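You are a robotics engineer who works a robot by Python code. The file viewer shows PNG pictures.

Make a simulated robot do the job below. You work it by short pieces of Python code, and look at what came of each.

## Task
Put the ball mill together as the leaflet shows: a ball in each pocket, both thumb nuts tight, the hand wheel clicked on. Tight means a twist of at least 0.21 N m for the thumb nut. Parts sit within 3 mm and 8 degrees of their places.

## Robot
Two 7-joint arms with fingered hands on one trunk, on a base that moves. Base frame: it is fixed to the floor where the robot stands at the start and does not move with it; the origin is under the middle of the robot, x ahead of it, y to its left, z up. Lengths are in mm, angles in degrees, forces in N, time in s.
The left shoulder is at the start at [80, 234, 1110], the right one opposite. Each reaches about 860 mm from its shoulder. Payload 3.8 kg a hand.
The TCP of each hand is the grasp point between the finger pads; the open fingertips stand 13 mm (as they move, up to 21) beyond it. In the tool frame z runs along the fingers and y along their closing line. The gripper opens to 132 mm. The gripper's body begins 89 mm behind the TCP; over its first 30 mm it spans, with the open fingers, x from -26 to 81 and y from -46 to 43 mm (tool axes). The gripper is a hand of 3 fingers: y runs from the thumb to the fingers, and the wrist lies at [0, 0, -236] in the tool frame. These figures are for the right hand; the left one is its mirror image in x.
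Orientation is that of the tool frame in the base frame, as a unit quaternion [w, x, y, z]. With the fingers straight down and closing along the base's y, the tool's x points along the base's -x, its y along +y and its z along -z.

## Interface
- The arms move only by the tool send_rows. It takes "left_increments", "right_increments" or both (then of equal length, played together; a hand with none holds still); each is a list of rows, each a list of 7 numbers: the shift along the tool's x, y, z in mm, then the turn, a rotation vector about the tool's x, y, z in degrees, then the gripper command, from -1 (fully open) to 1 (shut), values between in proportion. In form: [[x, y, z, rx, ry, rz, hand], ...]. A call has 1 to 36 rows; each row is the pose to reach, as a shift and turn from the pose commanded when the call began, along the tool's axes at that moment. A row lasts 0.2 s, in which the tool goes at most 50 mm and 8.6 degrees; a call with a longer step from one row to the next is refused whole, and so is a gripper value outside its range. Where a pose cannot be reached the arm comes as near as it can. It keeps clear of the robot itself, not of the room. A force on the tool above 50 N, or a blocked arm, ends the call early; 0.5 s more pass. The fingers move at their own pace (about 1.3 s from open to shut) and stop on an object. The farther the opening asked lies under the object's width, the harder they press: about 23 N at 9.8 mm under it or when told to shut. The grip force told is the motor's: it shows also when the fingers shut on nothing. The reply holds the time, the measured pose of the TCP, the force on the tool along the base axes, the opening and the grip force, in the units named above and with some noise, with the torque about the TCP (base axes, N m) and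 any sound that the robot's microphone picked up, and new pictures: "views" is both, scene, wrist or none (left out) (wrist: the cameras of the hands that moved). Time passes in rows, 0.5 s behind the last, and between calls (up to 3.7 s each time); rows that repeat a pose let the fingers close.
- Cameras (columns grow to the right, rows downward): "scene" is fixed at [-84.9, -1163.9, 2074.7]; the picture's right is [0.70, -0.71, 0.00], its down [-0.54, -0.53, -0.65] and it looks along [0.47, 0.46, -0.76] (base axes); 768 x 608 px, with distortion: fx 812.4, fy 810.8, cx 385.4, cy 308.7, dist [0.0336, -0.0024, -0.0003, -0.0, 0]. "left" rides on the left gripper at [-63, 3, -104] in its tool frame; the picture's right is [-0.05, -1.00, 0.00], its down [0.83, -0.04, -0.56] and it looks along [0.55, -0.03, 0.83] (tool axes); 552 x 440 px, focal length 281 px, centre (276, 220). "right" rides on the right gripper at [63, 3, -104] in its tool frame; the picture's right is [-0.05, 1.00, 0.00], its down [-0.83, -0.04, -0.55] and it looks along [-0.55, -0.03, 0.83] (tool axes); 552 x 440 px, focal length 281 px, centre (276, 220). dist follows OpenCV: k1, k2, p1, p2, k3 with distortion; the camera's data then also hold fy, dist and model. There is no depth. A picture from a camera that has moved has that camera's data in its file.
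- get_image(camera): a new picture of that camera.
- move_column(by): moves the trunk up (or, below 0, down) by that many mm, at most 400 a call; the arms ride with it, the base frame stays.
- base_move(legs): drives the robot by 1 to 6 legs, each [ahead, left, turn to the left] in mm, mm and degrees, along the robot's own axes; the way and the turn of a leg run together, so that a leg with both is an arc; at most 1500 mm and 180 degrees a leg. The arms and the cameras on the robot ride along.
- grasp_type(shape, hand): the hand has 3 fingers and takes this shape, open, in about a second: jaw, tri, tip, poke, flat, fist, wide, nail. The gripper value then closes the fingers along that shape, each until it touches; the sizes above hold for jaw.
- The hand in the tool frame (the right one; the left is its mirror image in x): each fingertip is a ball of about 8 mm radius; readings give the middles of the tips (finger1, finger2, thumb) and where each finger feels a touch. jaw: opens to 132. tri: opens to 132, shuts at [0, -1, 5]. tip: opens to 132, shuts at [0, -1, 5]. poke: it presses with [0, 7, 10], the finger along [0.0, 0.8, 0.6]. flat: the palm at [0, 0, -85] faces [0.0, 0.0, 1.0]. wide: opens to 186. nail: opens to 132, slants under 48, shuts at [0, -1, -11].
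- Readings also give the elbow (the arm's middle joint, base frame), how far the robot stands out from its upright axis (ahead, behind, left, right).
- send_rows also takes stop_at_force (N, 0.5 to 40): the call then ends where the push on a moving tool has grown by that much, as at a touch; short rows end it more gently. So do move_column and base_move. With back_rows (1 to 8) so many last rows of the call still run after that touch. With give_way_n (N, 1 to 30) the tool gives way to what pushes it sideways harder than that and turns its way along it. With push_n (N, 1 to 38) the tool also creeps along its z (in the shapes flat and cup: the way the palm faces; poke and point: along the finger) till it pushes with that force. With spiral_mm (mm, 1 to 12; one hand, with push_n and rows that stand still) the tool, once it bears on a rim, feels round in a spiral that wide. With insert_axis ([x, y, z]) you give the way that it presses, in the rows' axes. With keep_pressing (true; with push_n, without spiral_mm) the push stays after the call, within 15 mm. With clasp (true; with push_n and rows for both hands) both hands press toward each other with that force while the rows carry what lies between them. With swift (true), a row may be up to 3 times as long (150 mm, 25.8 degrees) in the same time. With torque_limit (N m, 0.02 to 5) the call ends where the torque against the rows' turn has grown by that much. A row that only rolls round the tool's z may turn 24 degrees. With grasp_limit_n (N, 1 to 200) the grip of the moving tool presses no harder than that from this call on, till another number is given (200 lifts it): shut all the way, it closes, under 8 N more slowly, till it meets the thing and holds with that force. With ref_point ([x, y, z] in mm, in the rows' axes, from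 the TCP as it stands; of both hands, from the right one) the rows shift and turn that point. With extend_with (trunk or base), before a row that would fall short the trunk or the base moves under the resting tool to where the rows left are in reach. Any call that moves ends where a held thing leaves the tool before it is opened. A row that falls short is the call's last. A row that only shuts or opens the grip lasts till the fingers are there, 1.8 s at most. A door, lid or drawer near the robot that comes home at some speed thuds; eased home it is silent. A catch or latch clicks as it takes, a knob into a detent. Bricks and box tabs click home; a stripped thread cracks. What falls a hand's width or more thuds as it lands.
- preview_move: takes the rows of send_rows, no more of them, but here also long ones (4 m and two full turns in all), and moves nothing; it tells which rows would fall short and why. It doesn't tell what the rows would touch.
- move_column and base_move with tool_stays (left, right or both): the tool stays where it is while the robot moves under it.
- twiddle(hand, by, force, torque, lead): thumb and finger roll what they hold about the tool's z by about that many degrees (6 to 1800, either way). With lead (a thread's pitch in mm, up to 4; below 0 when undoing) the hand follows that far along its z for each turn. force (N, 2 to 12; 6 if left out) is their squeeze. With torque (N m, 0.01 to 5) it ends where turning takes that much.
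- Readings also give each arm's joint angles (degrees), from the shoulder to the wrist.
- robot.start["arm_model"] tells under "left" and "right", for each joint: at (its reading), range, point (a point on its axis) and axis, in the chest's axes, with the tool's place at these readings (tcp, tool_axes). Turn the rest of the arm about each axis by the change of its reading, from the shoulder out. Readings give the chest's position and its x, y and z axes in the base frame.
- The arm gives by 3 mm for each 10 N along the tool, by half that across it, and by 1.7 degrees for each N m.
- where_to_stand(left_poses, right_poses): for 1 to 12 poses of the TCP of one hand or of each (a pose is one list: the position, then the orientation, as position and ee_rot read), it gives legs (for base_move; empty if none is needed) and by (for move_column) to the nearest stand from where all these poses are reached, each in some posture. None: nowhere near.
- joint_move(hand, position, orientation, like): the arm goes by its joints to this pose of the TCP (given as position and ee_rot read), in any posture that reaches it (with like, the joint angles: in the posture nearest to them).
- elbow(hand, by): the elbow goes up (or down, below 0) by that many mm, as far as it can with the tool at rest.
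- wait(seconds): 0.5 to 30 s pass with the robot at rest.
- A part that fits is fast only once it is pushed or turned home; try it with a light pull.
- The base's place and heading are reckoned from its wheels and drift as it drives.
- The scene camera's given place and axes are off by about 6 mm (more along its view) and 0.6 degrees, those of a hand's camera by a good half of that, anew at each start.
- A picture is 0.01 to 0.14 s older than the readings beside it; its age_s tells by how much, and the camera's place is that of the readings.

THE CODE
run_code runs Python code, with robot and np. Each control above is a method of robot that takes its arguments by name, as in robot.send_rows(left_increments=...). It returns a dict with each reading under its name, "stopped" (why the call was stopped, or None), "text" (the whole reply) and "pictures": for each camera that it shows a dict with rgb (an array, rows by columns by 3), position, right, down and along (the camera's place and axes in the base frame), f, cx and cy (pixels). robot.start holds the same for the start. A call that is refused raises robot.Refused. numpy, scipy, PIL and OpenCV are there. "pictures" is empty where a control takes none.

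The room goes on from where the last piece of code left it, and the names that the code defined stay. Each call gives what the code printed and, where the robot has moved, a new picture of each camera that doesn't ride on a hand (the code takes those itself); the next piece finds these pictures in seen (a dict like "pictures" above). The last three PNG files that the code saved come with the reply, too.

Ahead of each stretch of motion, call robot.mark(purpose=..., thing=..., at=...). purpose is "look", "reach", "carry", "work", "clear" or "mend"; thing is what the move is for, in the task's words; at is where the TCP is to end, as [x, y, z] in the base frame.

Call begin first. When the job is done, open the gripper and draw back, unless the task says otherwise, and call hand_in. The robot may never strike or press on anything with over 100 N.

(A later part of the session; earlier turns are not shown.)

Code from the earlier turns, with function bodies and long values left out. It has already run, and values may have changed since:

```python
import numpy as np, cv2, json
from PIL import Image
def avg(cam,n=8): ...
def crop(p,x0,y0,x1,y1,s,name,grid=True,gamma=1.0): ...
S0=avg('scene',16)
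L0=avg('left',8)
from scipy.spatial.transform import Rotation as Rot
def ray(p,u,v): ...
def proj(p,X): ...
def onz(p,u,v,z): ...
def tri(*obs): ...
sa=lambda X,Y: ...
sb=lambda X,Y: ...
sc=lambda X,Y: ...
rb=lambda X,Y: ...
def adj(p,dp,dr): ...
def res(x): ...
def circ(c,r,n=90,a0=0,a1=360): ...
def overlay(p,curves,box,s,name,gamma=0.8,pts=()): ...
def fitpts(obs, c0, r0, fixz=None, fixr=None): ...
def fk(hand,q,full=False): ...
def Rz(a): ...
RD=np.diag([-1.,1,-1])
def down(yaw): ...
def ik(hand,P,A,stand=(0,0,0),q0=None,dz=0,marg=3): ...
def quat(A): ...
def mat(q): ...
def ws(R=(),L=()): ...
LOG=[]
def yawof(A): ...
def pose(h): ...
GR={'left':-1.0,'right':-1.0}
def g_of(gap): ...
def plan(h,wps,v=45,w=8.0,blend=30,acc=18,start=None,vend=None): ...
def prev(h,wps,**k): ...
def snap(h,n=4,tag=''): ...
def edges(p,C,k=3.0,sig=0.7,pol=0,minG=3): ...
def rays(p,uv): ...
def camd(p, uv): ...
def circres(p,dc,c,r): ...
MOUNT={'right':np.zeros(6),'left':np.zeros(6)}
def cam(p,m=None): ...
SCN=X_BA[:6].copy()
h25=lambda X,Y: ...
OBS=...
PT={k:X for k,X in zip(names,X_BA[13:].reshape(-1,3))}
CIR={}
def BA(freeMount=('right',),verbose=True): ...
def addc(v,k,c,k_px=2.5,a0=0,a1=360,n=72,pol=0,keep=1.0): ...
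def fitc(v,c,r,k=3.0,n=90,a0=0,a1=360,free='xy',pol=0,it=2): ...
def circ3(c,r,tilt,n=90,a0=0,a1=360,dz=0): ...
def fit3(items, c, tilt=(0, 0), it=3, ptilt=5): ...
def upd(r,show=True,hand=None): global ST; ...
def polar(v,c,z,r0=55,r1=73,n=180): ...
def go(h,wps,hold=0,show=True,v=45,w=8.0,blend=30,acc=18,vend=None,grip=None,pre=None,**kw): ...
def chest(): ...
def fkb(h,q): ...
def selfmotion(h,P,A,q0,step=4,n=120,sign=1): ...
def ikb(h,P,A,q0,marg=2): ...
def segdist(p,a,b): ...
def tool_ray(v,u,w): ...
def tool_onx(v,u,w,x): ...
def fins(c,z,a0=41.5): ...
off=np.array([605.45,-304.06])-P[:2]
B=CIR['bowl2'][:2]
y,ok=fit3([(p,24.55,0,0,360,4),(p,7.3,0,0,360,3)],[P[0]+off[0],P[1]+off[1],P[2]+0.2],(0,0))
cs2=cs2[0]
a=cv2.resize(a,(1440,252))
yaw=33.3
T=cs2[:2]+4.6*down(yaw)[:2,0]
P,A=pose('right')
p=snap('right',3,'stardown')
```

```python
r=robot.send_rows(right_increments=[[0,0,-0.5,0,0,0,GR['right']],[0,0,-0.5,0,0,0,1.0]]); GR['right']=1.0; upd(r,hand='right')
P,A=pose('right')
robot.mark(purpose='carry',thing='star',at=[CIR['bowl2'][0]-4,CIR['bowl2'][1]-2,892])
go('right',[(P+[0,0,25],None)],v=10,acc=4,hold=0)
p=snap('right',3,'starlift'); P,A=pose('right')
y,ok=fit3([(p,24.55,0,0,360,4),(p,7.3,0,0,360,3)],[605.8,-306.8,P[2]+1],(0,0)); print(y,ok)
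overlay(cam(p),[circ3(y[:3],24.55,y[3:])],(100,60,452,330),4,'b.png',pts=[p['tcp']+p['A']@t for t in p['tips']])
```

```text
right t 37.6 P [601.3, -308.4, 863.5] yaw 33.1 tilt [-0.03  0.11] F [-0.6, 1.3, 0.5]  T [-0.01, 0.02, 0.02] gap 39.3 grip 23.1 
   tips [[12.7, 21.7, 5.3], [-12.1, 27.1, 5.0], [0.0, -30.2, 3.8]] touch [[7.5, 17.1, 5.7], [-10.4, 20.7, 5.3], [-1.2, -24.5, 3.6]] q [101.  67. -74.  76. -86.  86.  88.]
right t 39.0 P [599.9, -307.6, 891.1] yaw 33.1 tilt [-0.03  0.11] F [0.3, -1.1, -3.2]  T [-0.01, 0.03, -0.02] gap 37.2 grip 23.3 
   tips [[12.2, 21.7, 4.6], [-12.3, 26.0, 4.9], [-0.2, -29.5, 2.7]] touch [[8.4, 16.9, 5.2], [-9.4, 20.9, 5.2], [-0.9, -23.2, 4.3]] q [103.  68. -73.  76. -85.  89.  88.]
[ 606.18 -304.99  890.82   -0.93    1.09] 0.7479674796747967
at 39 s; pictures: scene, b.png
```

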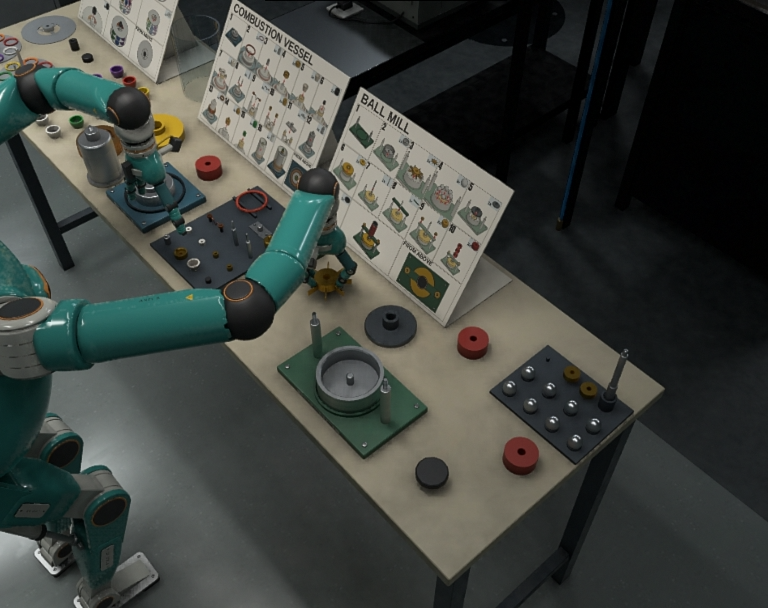

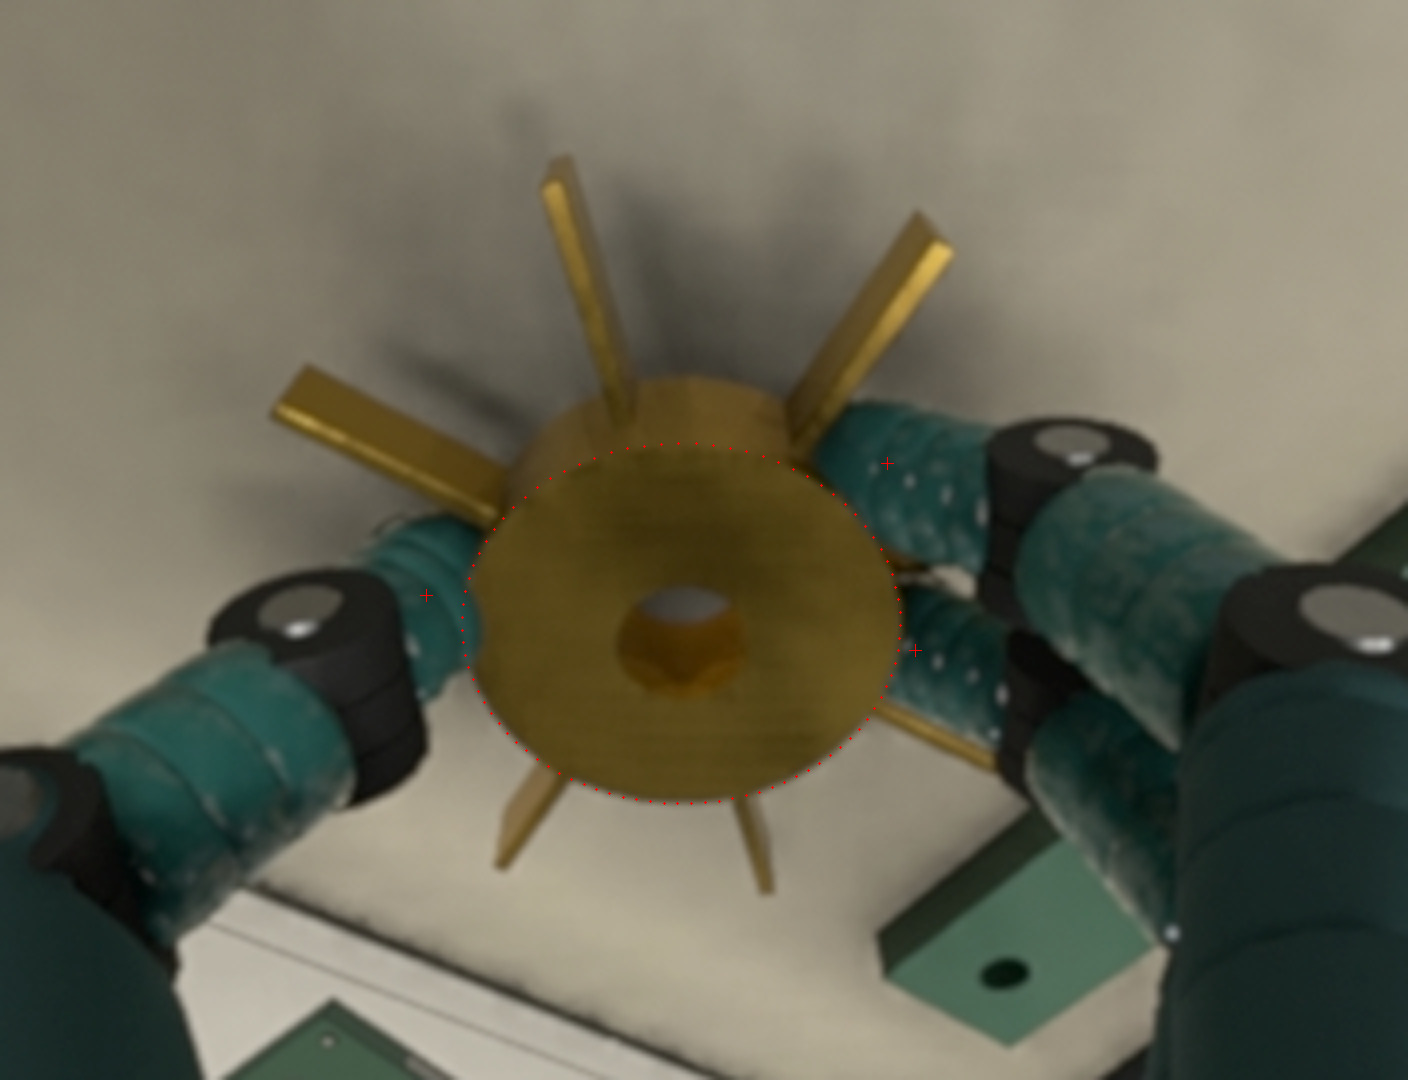

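```python
P,A=pose('right'); off=y[:2]-P[:2]; B=CIR['bowl2'][:2]; T=B-off
go('right',[([P[0]-5,P[1]-20,960],None),([565,-440,1000],None),([T[0],T[1],985],31.3),([T[0],T[1],926],31.3)],blend=45,v=38,acc=12,vend=8,hold=1)
p=snap('right',4,'starover'); S9=avg('scene',4); P,A=pose('right')
y,ok=fit3([(p,24.55,0,0,360,4),(p,7.3,0,0,360,3)],[P[0]+off[0],P[1]+off[1],P[2]-0.3],(0,0)); print(y,ok)
overlay(cam(p),[circ3(y[:3],24.55,y[3:]),circ(CIR['bowl2'],60.15)],(60,0,492,330),3.2,'b.png')
bw=fitc(p,CIR['bowl2'][:3],60.15,4); print('bowl',bw)
```

```text
right t 42.0 P [467.2, -523.2, 924.5] yaw 31.6 tilt [0.22 0.06] F [-0.6, 0.9, -3.0]  T [0.0, 0.04, 0.06] gap 37.2 grip 23.4 
   tips [[12.2, 21.7, 4.6], [-12.3, 26.0, 4.9], [-0.2, -29.5, 2.7]] touch [[8.6, 17.3, 4.5], [-9.4, 21.1, 6.0], [-0.9, -23.0, 4.0]] q [ 92. 103. -70.  89. -76.  85.  67.]
[ 472.49 -520.52  925.67   -0.49    0.26] 0.8561151079136691
bowl (array([ 470.17, -517.2 ,  907.08]), 60.15, 47)
at 42 s; pictures: scene, b.png
```

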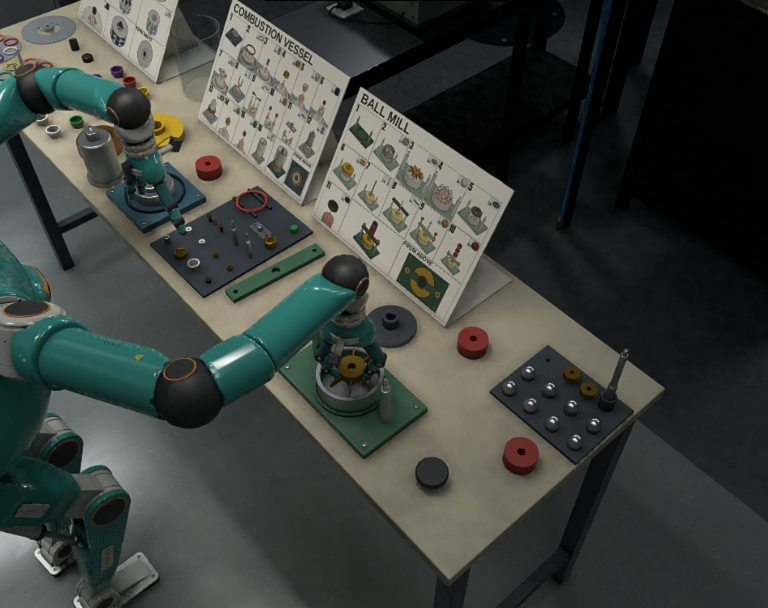

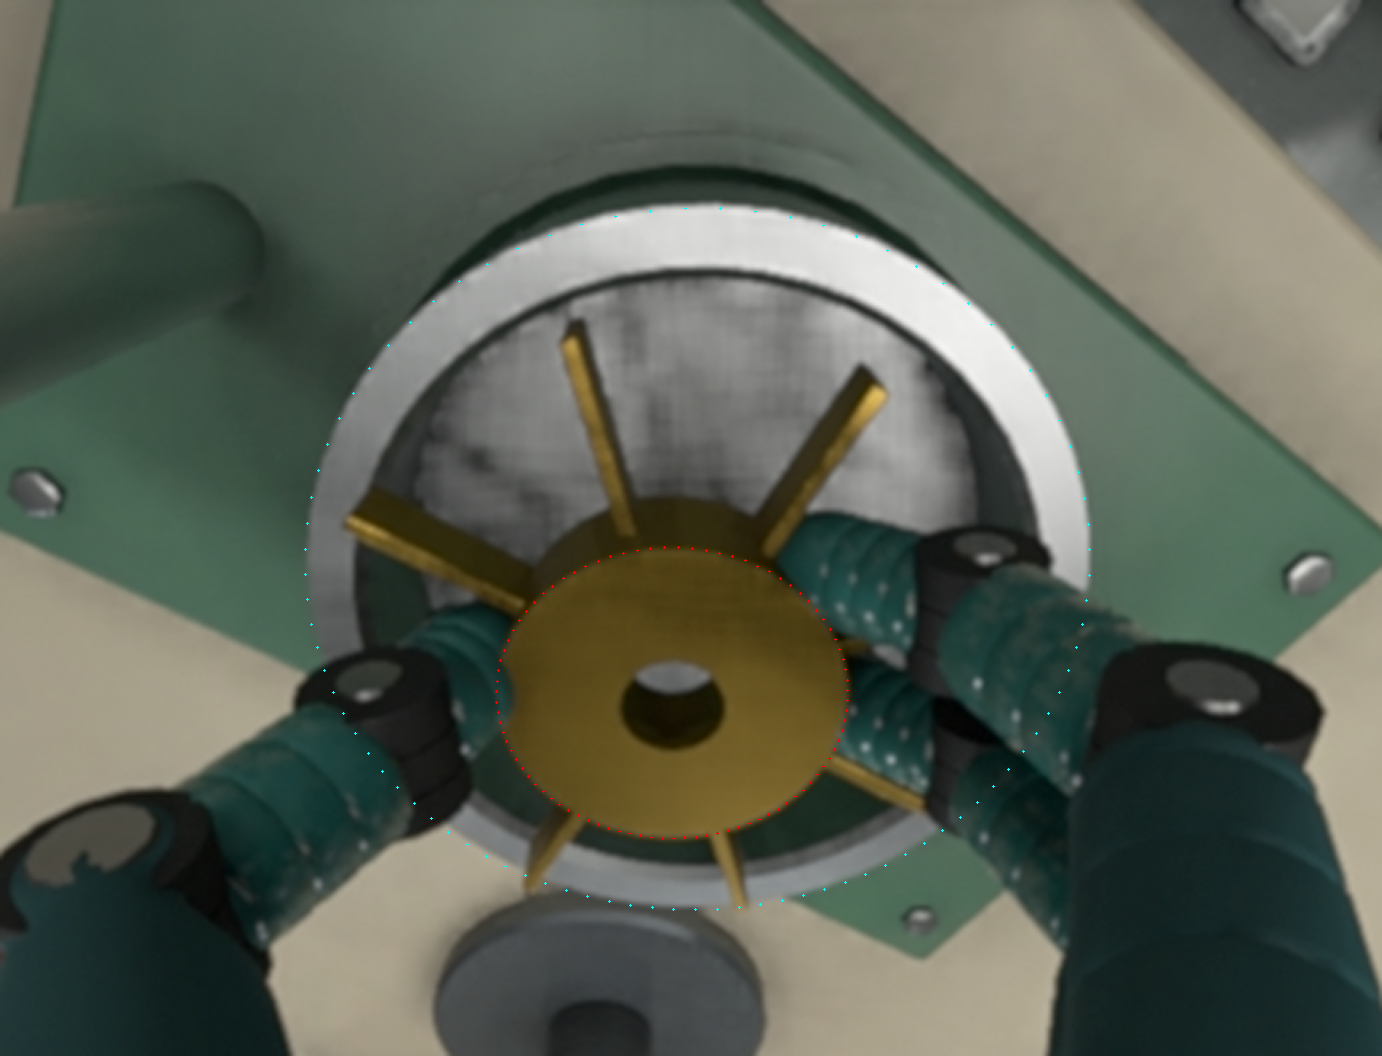

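```python
P,A=pose('right'); off=y[:3]-P; B=bw[0][:2]; T=B-off[:2]
go('right',[([T[0],T[1],922],31.3),([T[0],T[1],914],31.3)],v=6,blend=2,hold=1)
P,A=pose('right'); print('err',P[:2]-T)
go('right',[([T[0],T[1],912],31.3),([T[0],T[1],886],31.3)],v=5,blend=1,stop_at_force=4)
p=snap('right',3,'starin'); P,A=pose('right')
y,ok=fit3([(p,24.55,0,0,360,4)],P+off,(0,0)); print(y,ok)
overlay(cam(p),[circ3(y[:3],24.55,y[3:]),circ(CIR['bowl2'],60.15)],(60,0,492,330),3.2,'b.png')
```

```text
right t 43.1 P [464.6, -518.3, 916.1] yaw 31.2 tilt [0.08 0.14] F [0.4, 0.3, -3.7]  T [-0.04, 0.0, 0.0] gap 37.2 grip 23.0 
   tips [[12.2, 21.7, 4.6], [-12.3, 26.0, 4.9], [-0.2, -29.5, 2.7]] touch [[8.5, 17.1, 5.7], [-9.8, 20.9, 5.0], [-0.3, -24.4, 3.7]] q [ 90. 104. -71.  90. -76.  84.  68.]
err [-0.28  1.58]
right t 45.0 P [464.7, -519.6, 892.6] yaw 31.2 tilt [-0.25  0.05] F [0.1, -0.4, -1.5]  T [0.17, 0.06, 0.01] gap 37.0 grip 23.0 
   tips [[12.2, 21.7, 4.6], [-12.3, 26.0, 4.9], [-0.2, -29.5, 2.7]] touch [[9.0, 16.0, 5.0], [-11.1, 20.5, 5.6], [-1.0, -23.1, 4.2]] q [ 88. 103. -71.  90. -76.  81.  68.]
   TEXT: ["stopped in row 7 (right hand): the force on the tool changed by as much as was asked; the commanded pose now lies on the row's line, as far along as the tool got"]
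[ 469.74 -518.65  893.18   -0.05    0.13] 0.9571428571428572
at 45 s; pictures: scene, b.png
```

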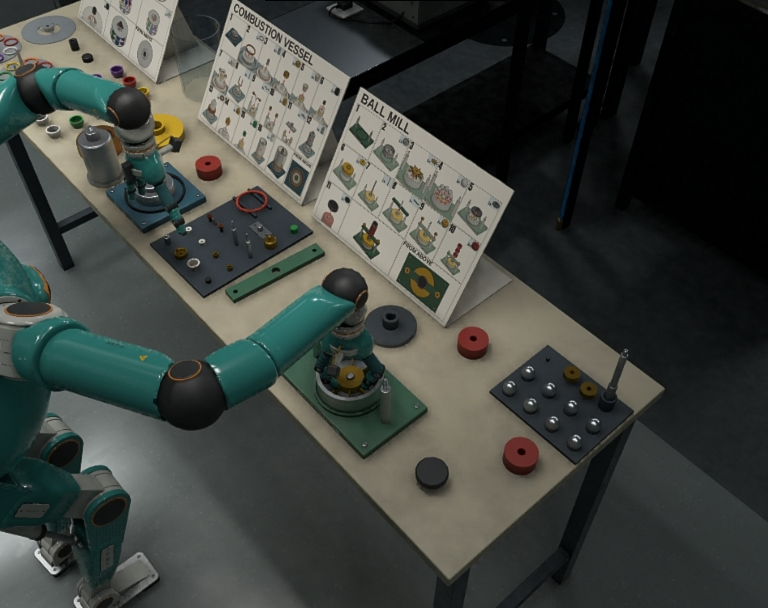

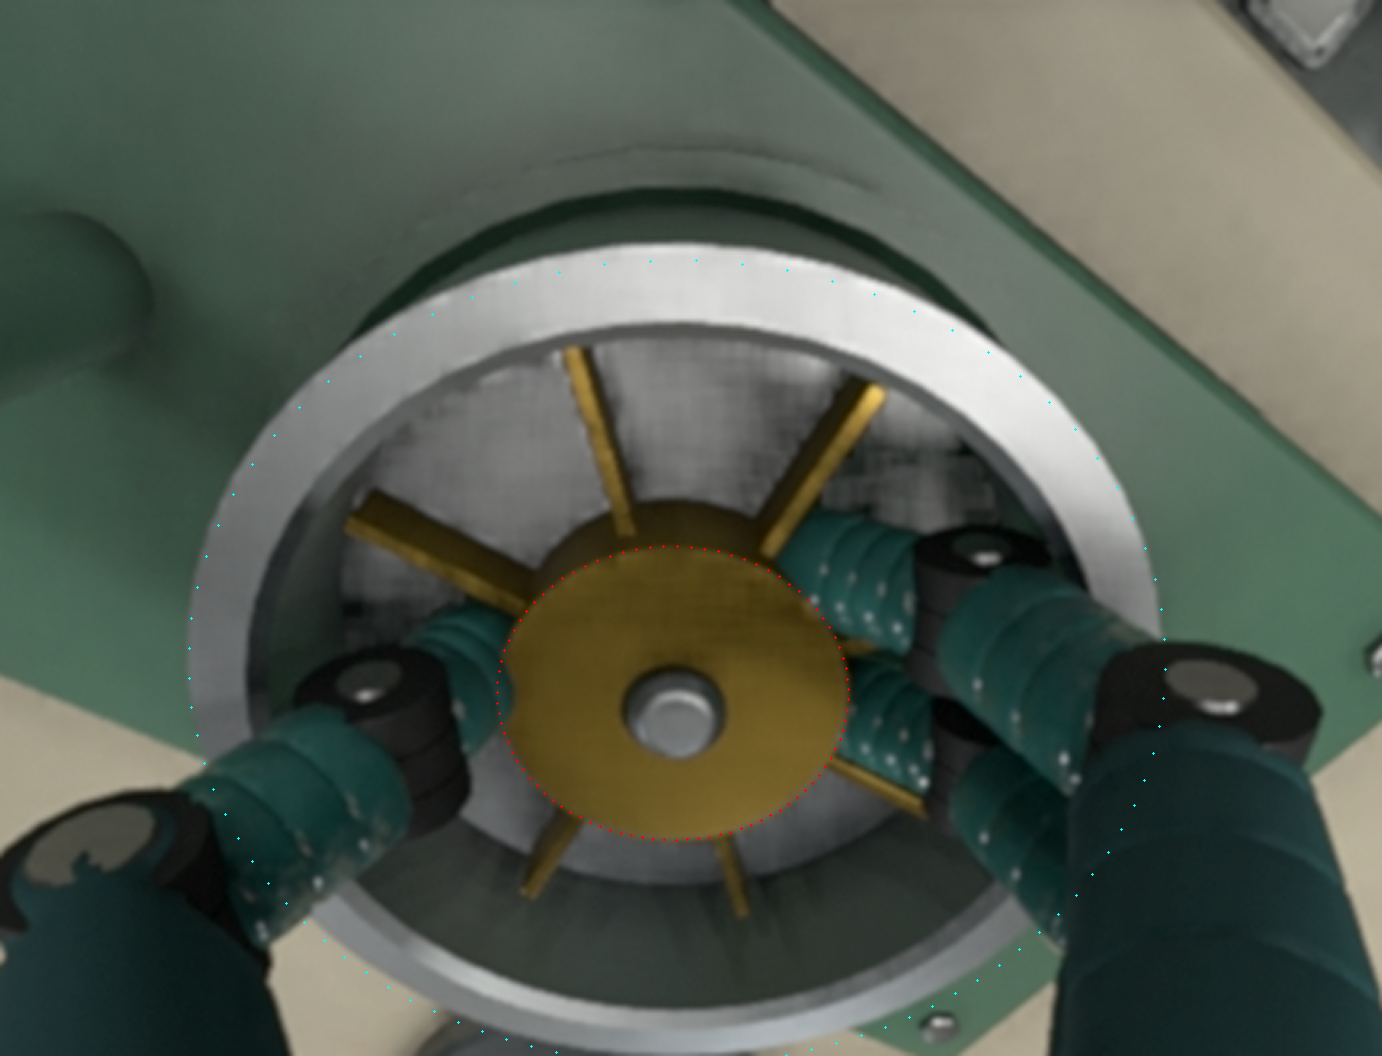

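```python
def rel(P,st):
    return Rz(-st[2])@(np.array(P,float)-[st[0],st[1],0])
def pv(h,poses,st):
    P0,A0=pose(h); rows=[]
    for P in poses:
        Pw=rel(P[:3],st); Aw=down(P[3]-st[2])
        rows.append([float(a) for a in np.r_[A0.T@(Pw-P0),np.degrees(Rot.from_matrix(A0.T@Aw).as_rotvec()),GR[h]]])
    t=robot.preview_move(**{h+'_increments':rows})['text']; print(st,h,t.split('\n')[0])
for st in [(160,-460,-4),(130,-480,-4)]:
    pv('right',[(600,-750,1040,40),(668,-727,865,40),(710,-879,865,40),(768,-828,865,40),(772,-867,985,40),(772,-867,1030,40),(600,-700,1100,60),(470,-517,1120,86),(470,-517,890,86),(470,-517,890,130),(477,-422,975,86),(464,-611,975,86),(440,-746,870,86),(628,-463,880,86)],st)
    pv('left',[(565,-197,1000,-4),(565,-197,865,-4),(661,156,1000,-4),(661,156,865,-4),(560,-200,1100,-4),(470,-517,1120,-4),(470,-517,1120,-94),(470,-517,930,-94),(470,-517,930,-50)],st)
```

```text
(160, -460, -4) right right hand would fall short: row 13, 14 (row 13: joint 4, 6 at its end (1 is at the shoulder); short by 109.0 mm and 0.0 degrees; the last pose is in reach with the trunk moved by -300.0 mm; with extend_with the robot looks for a place from which the rows are in reach)
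(160, -460, -4) left every row is in reach
(130, -480, -4) right right hand would fall short: row 8, 9, 10, 11, 12, 14 (row 8: the arm would meet the other arm; short by 63.0 mm and 7.0 degrees; the last pose is in reach with the trunk moved by -300.0 mm; with extend_with the robot looks for a place from which the rows are in reach)
(130, -480, -4) left every row is in reach
at 45 s; pictures: scene
```

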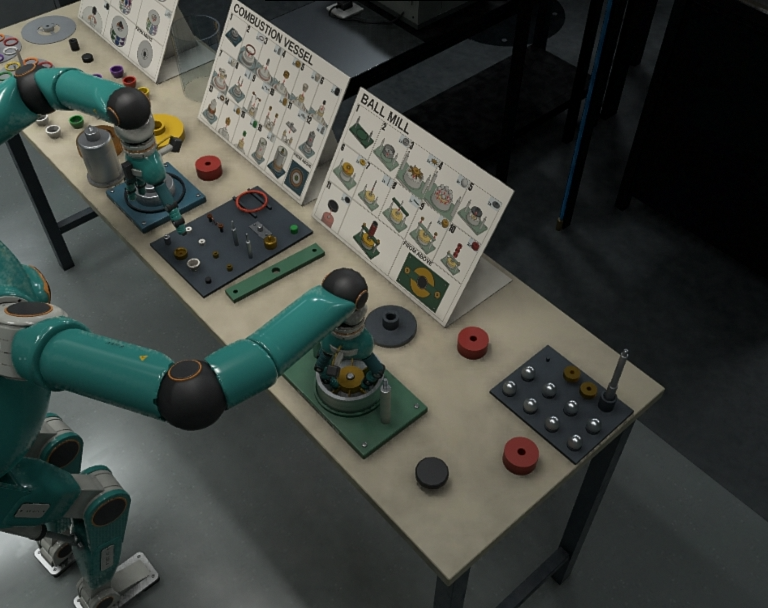

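```python
CMD={'left':(np.array([438.4,-9.9,986.1]),RD.copy()),'right':pose('right')}
def send(R,show=True,**kw):
    n=max(len(r) for r in R.values()); args={}
    for h,rows in R.items(): R[h]=rows+[rows[-1]]*(n-len(rows)); args[h+'_increments']=R[h]
    r=robot.send_rows(**args,**kw); upd(r,False)
    for h,rows in R.items():
        P0,A0=CMD[h]; w=rows[-1]; GR[h]=w[6]
        if r['stopped'] or 'out of reach' in r['text'] or any(k in kw for k in('push_n','give_way_n')): CMD[h]=pose(h)
        else: CMD[h]=(P0+A0@np.array(w[:3]),A0@Rot.from_rotvec(np.radians(w[3:6])).as_matrix())
        if show: showh(r,h)
    if show: showt(r)
    return r
def showh(r,h):
    A=mat(r[h+'_ee_rot'])
    print(h,'t',r['time'],'P',r[h+'_position'],'e',(np.array(r[h+'_position'])-CMD[h][0]).round(1),'yaw %.1f tilt'%yawof(A),np.degrees(A[:2,2]).round(2),'F',r[h+'_wrist_force'],r.get(h+'_mean force',''),'T',r[h+'_ft_torque'],'gap',r[h+'_finger_gap'],'grip',r[h+'_grasp_force'],'\n   tips',r[h+'_fingertips'],'touch',r.get(h+'_touch'),'q',np.round(r[h+'_joint angles']))
def showt(r):
    known=tuple(k+':' for k in robot.start)+('left_touch','right_touch','left_mean','right_mean','right joints allow','left joints allow')
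    other=[l for l in r['text'].split('\n') if not l.startswith(known) and l.strip()]
    if other or r['stopped']: print('   TEXT:',other if other else r['stopped'])
def mk(h,wps,hold=0,v=45,w=8.0,blend=30,acc=18,vend=None,grip=None,pre=None,rel=False):
    g0=GR[h]
    if pre is not None: GR[h]=pre
    rows=plan(h,wps,v,w,blend,acc,start=None if rel else CMD[h],vend=vend); GR[h]=g0
    rows+= [rows[-1]]*hold
    if pre is not None: rows=[[0,0,0,0,0,0,pre]]+rows
    if grip is not None: rows.append(rows[-1][:6]+[grip])
    return rows
def go(h,wps,hold=0,show=True,v=45,w=8.0,blend=30,acc=18,vend=None,grip=None,pre=None,rel=False,**kw):
    return send({h:mk(h,wps,hold,v,w,blend,acc,vend,grip,pre,rel)},show,**kw)
Sc=cam(S0)
print('vessel',onz(Sc,*sc(425,690),850)); vb=onz(Sc,*sc(425,690),850)
zs=np.arange(850,1100,1.); print('top z',zs[np.argmin([np.linalg.norm(proj(Sc,[vb[0],vb[1],z])-sc(360,515)) for z in zs])])
crop(S9,100,90,230,200,9,'a.png',gamma=0.8)
P,A=pose('right')
robot.mark(purpose='clear',thing='star',at=[P[0],P[1],1040])
r0=[[0,0,0,0,0,0,g_of(40)],[0,0,-2,0,0,0,g_of(45)],[0,0,-4,0,0,0,g_of(47)]]
send({'right':r0[:1]},show=False) if False else None
```

```text
vessel [495.02 322.18 850.  ]
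top z 973.0
at 45 s; pictures: a.png
```

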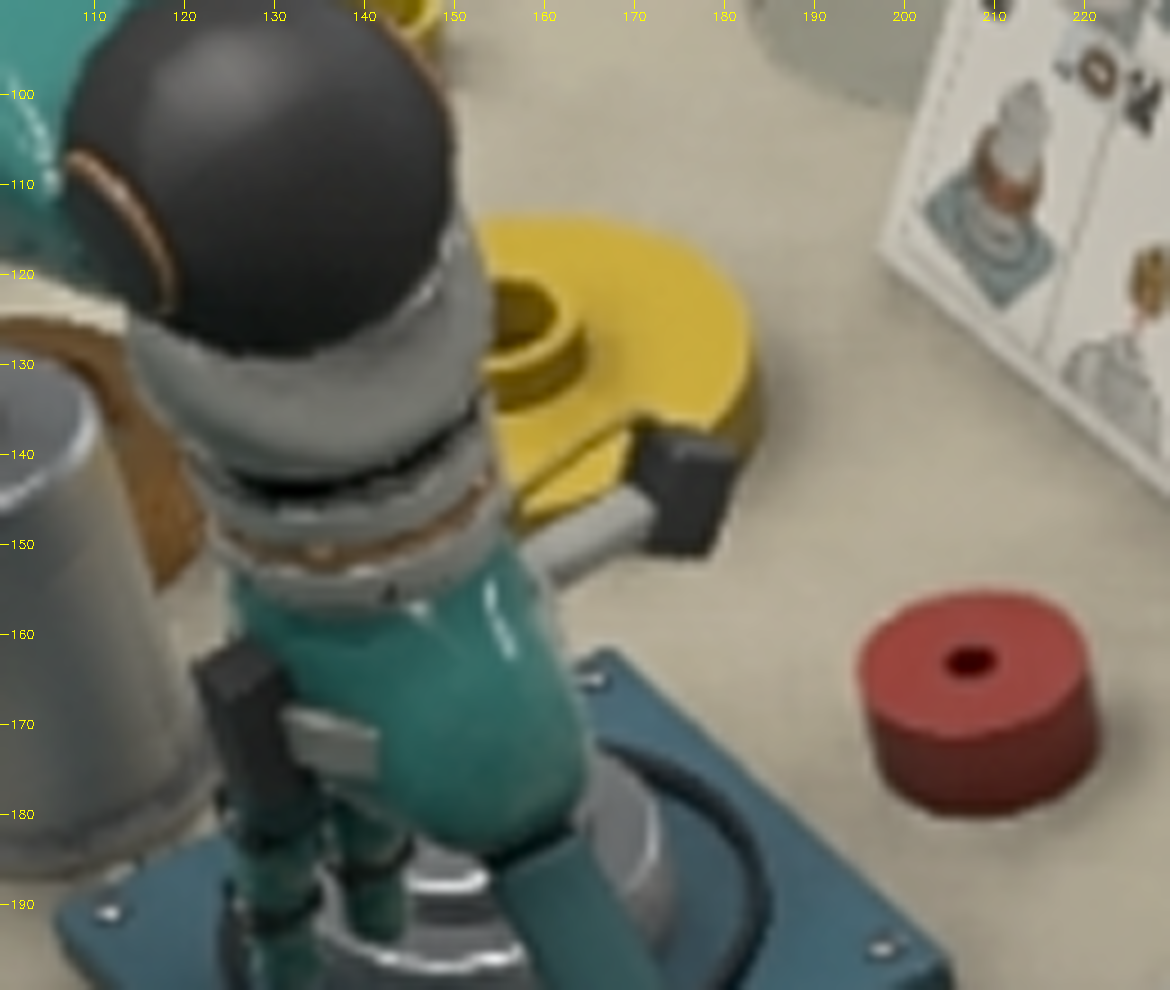

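```python
P,A=CMD['right']
GR['right']=g_of(47)
rr=[[0,0,0,0,0,0,g_of(45)]]+mk('right',[(P+[0,0,12],None,g_of(48)),(P+[0,0,150],None,g_of(44)),([490,-330,1060],45,g_of(40))],blend=40,acc=8,v=40)
robot.mark(purpose='clear',thing='star',at=[490,-330,1060])
ll=[[0,0,0,0,0,0,-1.0]]+mk('left',[([520,40,1030],-5,-1),([630,140,1030],-15,g_of(100))],v=25,blend=60)
print(len(rr),len(ll))
send({'right':rr,'left':ll})
pl1=snap('left',4,'lidway'); pr=snap('right',3,'afterstar'); S10=avg('scene',8)
crop(pl1,0,0,552,440,2.5,'a.png'); crop(S10,300,325,400,425,9,'b.png',gamma=0.8); crop(S10,90,90,320,310,5,'c.png',gamma=0.8)
```

```text
16 13
right t 49.2 P [488.8, -328.8, 1059.2] e [-1.2  1.2 -0.8] yaw 44.8 tilt [ 0.13 -0.32] F [-0.3, 0.2, -0.5]  T [0.0, -0.01, 0.0] gap 40.8 grip 0.1 
   tips [[11.8, 28.5, 5.1], [-12.5, 28.4, 4.9], [0.0, -28.9, 3.8]] touch None q [111.  85. -59.  96. -74. 110.  87.]
left t 49.2 P [629.9, 140.8, 1030.7] e [-0.1  0.8  0.7] yaw -15.1 tilt [-0.13 -0.1 ] F [0.1, 0.8, -0.9]  T [0.02, -0.01, 0.0] gap 99.4 grip 0.0 
   tips [[-11.8, 58.2, 6.2], [12.0, 57.8, 6.0], [-0.6, -59.2, 4.6]] touch None q [122.  44. -70.  54. -84. 105. -66.]
at 49 s; pictures: scene, a.png, b.png, c.png
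```

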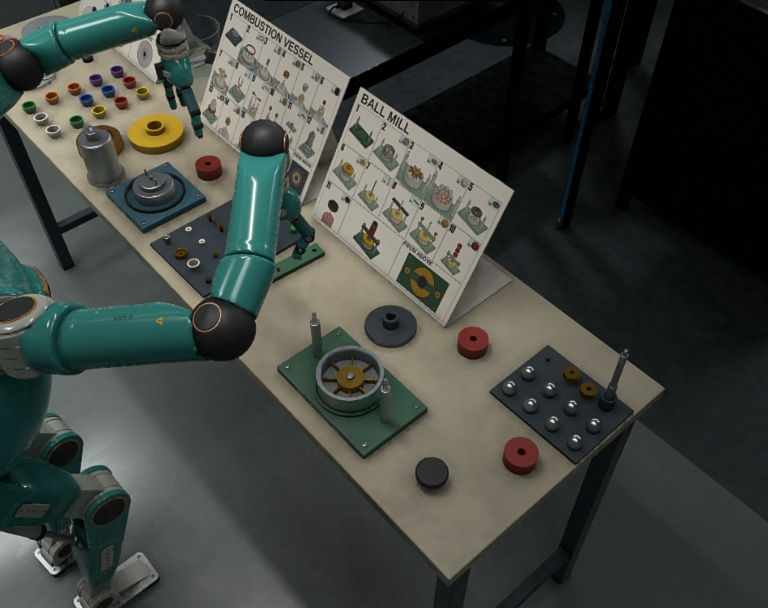

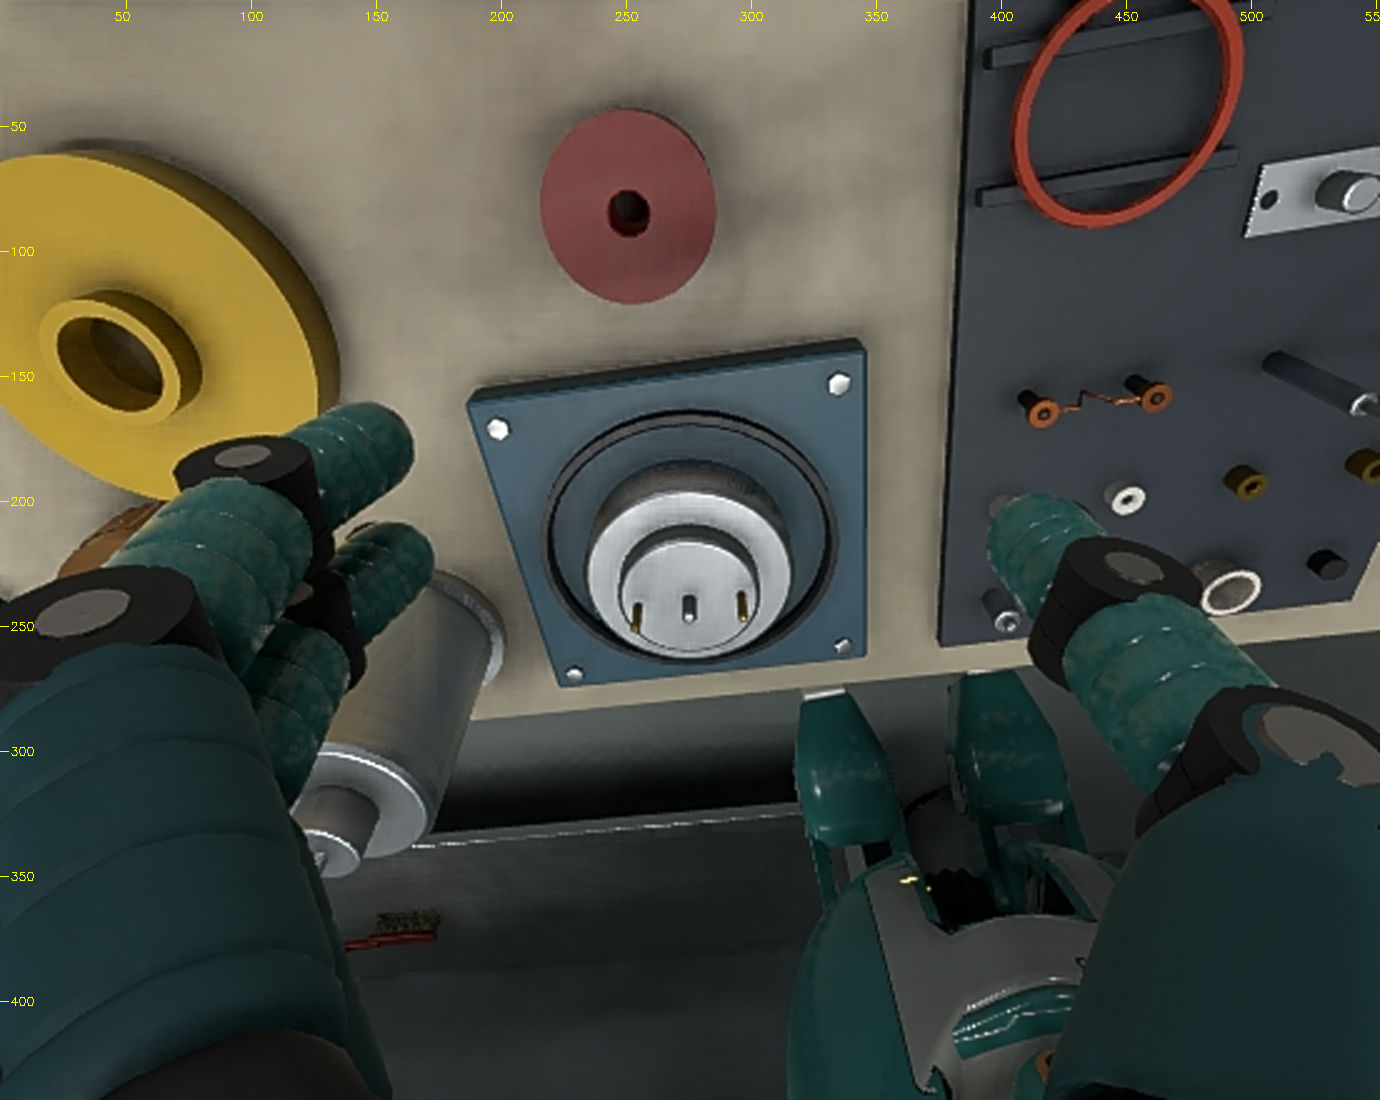

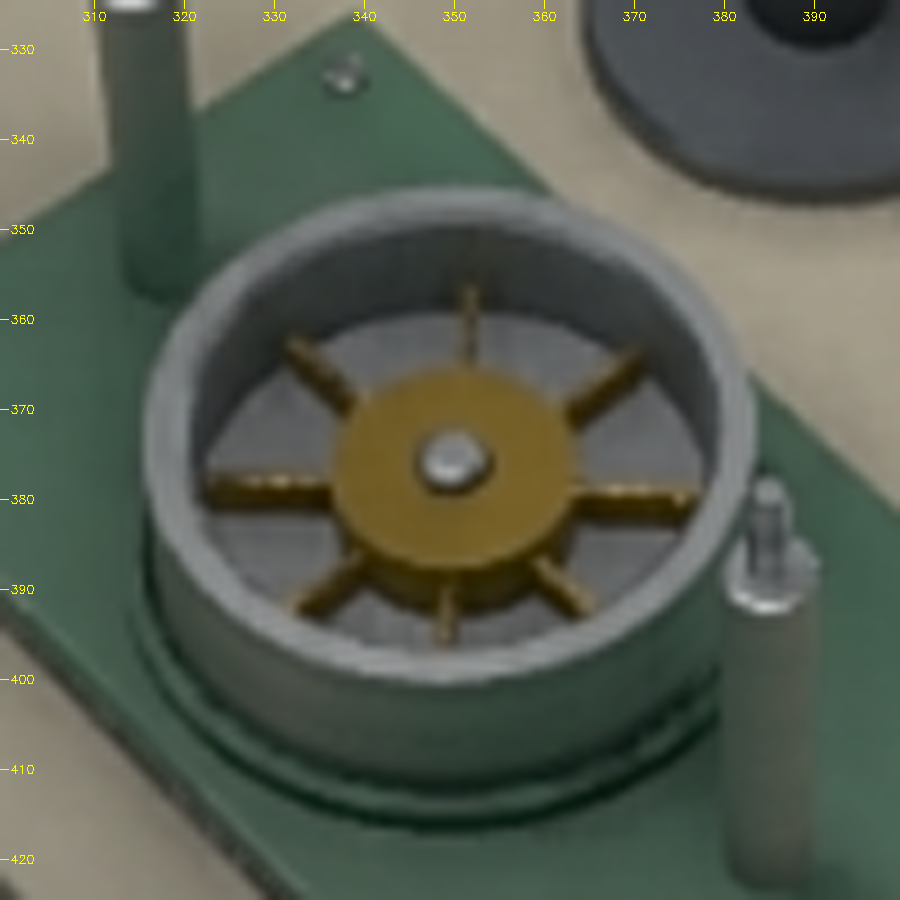

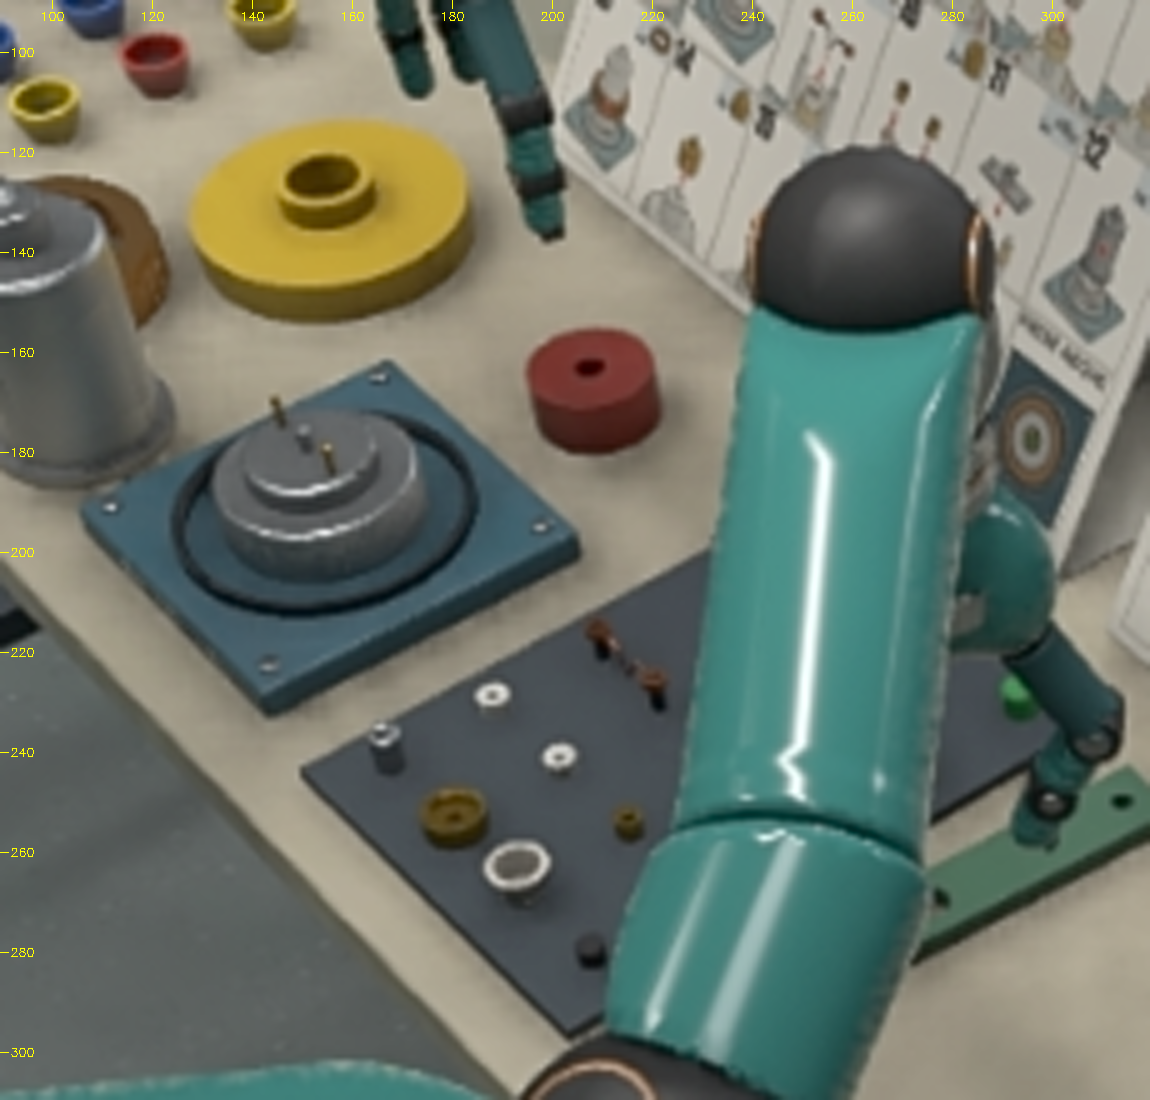

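```python
s5=lambda X,Y:(90+X/5,90+Y/5); h2=lambda X,Y:(X/2,Y/2)
new={'vFL':((381,377),(498,428),None),'vFR':((541,527),(839,384),None),'vNR':((268,665),(843,646),(257,217)),'vNL':((111,507),(574,674),None),
'wa1':((492,695),None,(467,40)),'wa2':((559,756),(1128,499),(620,60)),'vpin':((385,735),(1007,622),(459,216)),'vcap':((592,946),(1330,565),(849,252)),'vcup':((517,864),(1231,592),(731,244)),'vnut':((628,818),(1250,486),(769,79))}
for k,(a,b,c_) in new.items():
    ob=[(S10,s5(*a))]+([(pl1,h25(*b))] if b else [])+([(L0,h2(*c_))] if c_ else [])
    PT[k]=tri(*[(cam(v),*uv) for v,uv in ob])[0]
    for v,uv in ob: OBS.append((v,k,uv))
OBS+=[(pl1,'w3',h25(628,213)),(L0,'barN',h2(1027,205))]
BA(verbose=False); print(MOUNT,SCN)
lh=tri((cam(S10),*s5(326,178)),(cam(pl1),*h25(110,362))); print(lh)
lh=lh[0]
for v in (S10,pl1): addc(v,'lidhub',[*lh,22.5],2.0); addc(v,'lid',[lh[0],lh[1],lh[2]-13,66],2.5)
for v in (S10,pl1): addc(v,'w3top',[*PT['w3'],29],2.0)
BA(); print({k:CIR[k] for k in('lidhub','lid','w3top')})
overlay(cam(pl1),[circ(CIR[k],CIR[k][3]) for k in('lidhub','lid','w3top')]+[circ(CIR['lidhub'],17.5),circ([*CIR['lid'][:2],850],CIR['lid'][3])],(0,20,320,220),4,'a.png')
overlay(cam(S10),[circ(CIR[k],CIR[k][3]) for k in('lidhub','lid','w3top')]+[circ(CIR['lidhub'],17.5),circ([*CIR['lid'][:2],850],CIR['lid'][3])],(115,100,235,190),10,'b.png')
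```

```text
{'right': array([ 1.29,  1.18, -5.13,  0.08,  0.37,  0.32]), 'left': array([-0.91, -4.68,  1.33,  0.1 , -0.05, -0.  ])} [-2.46  5.7  -2.4  -0.1   0.01  0.42]
(array([654.75, 346.1 , 887.45]), array([0.39, 0.39]))
scene lidhub 41 / 72 [654.29 344.46  19.86]
scene lid 72 / 72 [653.24 346.72  64.52]
lidway lidhub 59 / 72 [653.67 346.02  22.74]
lidway lid 29 / 72 [653.8  345.39  64.3 ]
scene w3top 64 / 72 [663.04 155.99  28.68]
lidway w3top 66 / 72 [661.91 154.9   28.76]
scene [-2.52  5.25 -2.55 -0.08  0.01  0.41] 
right [ 1.24  1.28 -5.26  0.08  0.38  0.34] [0.73 1.38 2.05 0.07 0.07 0.08] 
left [-0.5  -5.48  1.26 -0.14 -0.03 -0.09] [1.31 1.86 1.99 0.23 0.13 0.13] 
views [[-0.    0.2   0.13  0.01 -0.02  0.07]
 [ 0.13 -0.41 -0.85 -0.03  0.02  0.01]
 [-0.36  0.18  0.09  0.03  0.01  0.01]
 [ 0.09 -0.12 -0.18 -0.02  0.02 -0.02]
 [ 0.42 -0.01  0.14  0.01 -0.04 -0.01]
 [ 0.05 -0.08 -0.17 -0.02  0.01 -0.05]
 [ 0.07  0.1   0.67  0.01 -0.03 -0.01]
 [-0.13 -0.05 -0.24 -0.01  0.02 -0.  ]
 [ 0.03  0.04 -0.04  0.    0.   -0.  ]
 [ 0.01 -0.04  0.   -0.   -0.    0.01]
 [-0.3   0.1   0.31  0.02  0.02  0.01]] rms 0.4567364800892682
  c scene bowl0 53 0.09;  c start bowl0 52 0.11;  c way1 bowl0 67 0.15;  c scene starhub 46 0.14;  c start starhub 49 0.14;  c way1 starhub 59 0.12;  c hoverbowl starhub 65 0.12;  c scene disc 52 0.14;  c start disc 56 0.11;  c way1 disc 39 0.15;  c hover4 bowl1 65 0.17;  c scene bowl1 41 0.11;  c hover4 starhub 67 0.11;  c bowlhover disc 27 0.25;  c high starhub 49 0.14;  c starhover1 starhub 71 0.14;  c starhover2 starhub 68 0.19;  c high disc 55 0.1;  c starhover1 disc 50 0.1;  c high bowl2 72 0.13;  c scene bowl2 60 0.09;  c scene lidhub 41 0.44;  c scene lid 72 0.27;  c lidway lidhub 59 0.12;  c lidway lid 29 0.09;  c scene w3top 64 0.11;  c lidway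 w3top 66 0.07;
{'lidhub': array([652.82, 347.73, 884.98,  22.67]), 'lid': array([653.31, 344.8 , 875.38,  64.38]), 'w3top': array([661.8 , 154.45, 881.05,  28.52])}
at 49 s; pictures: a.png, b.png
```

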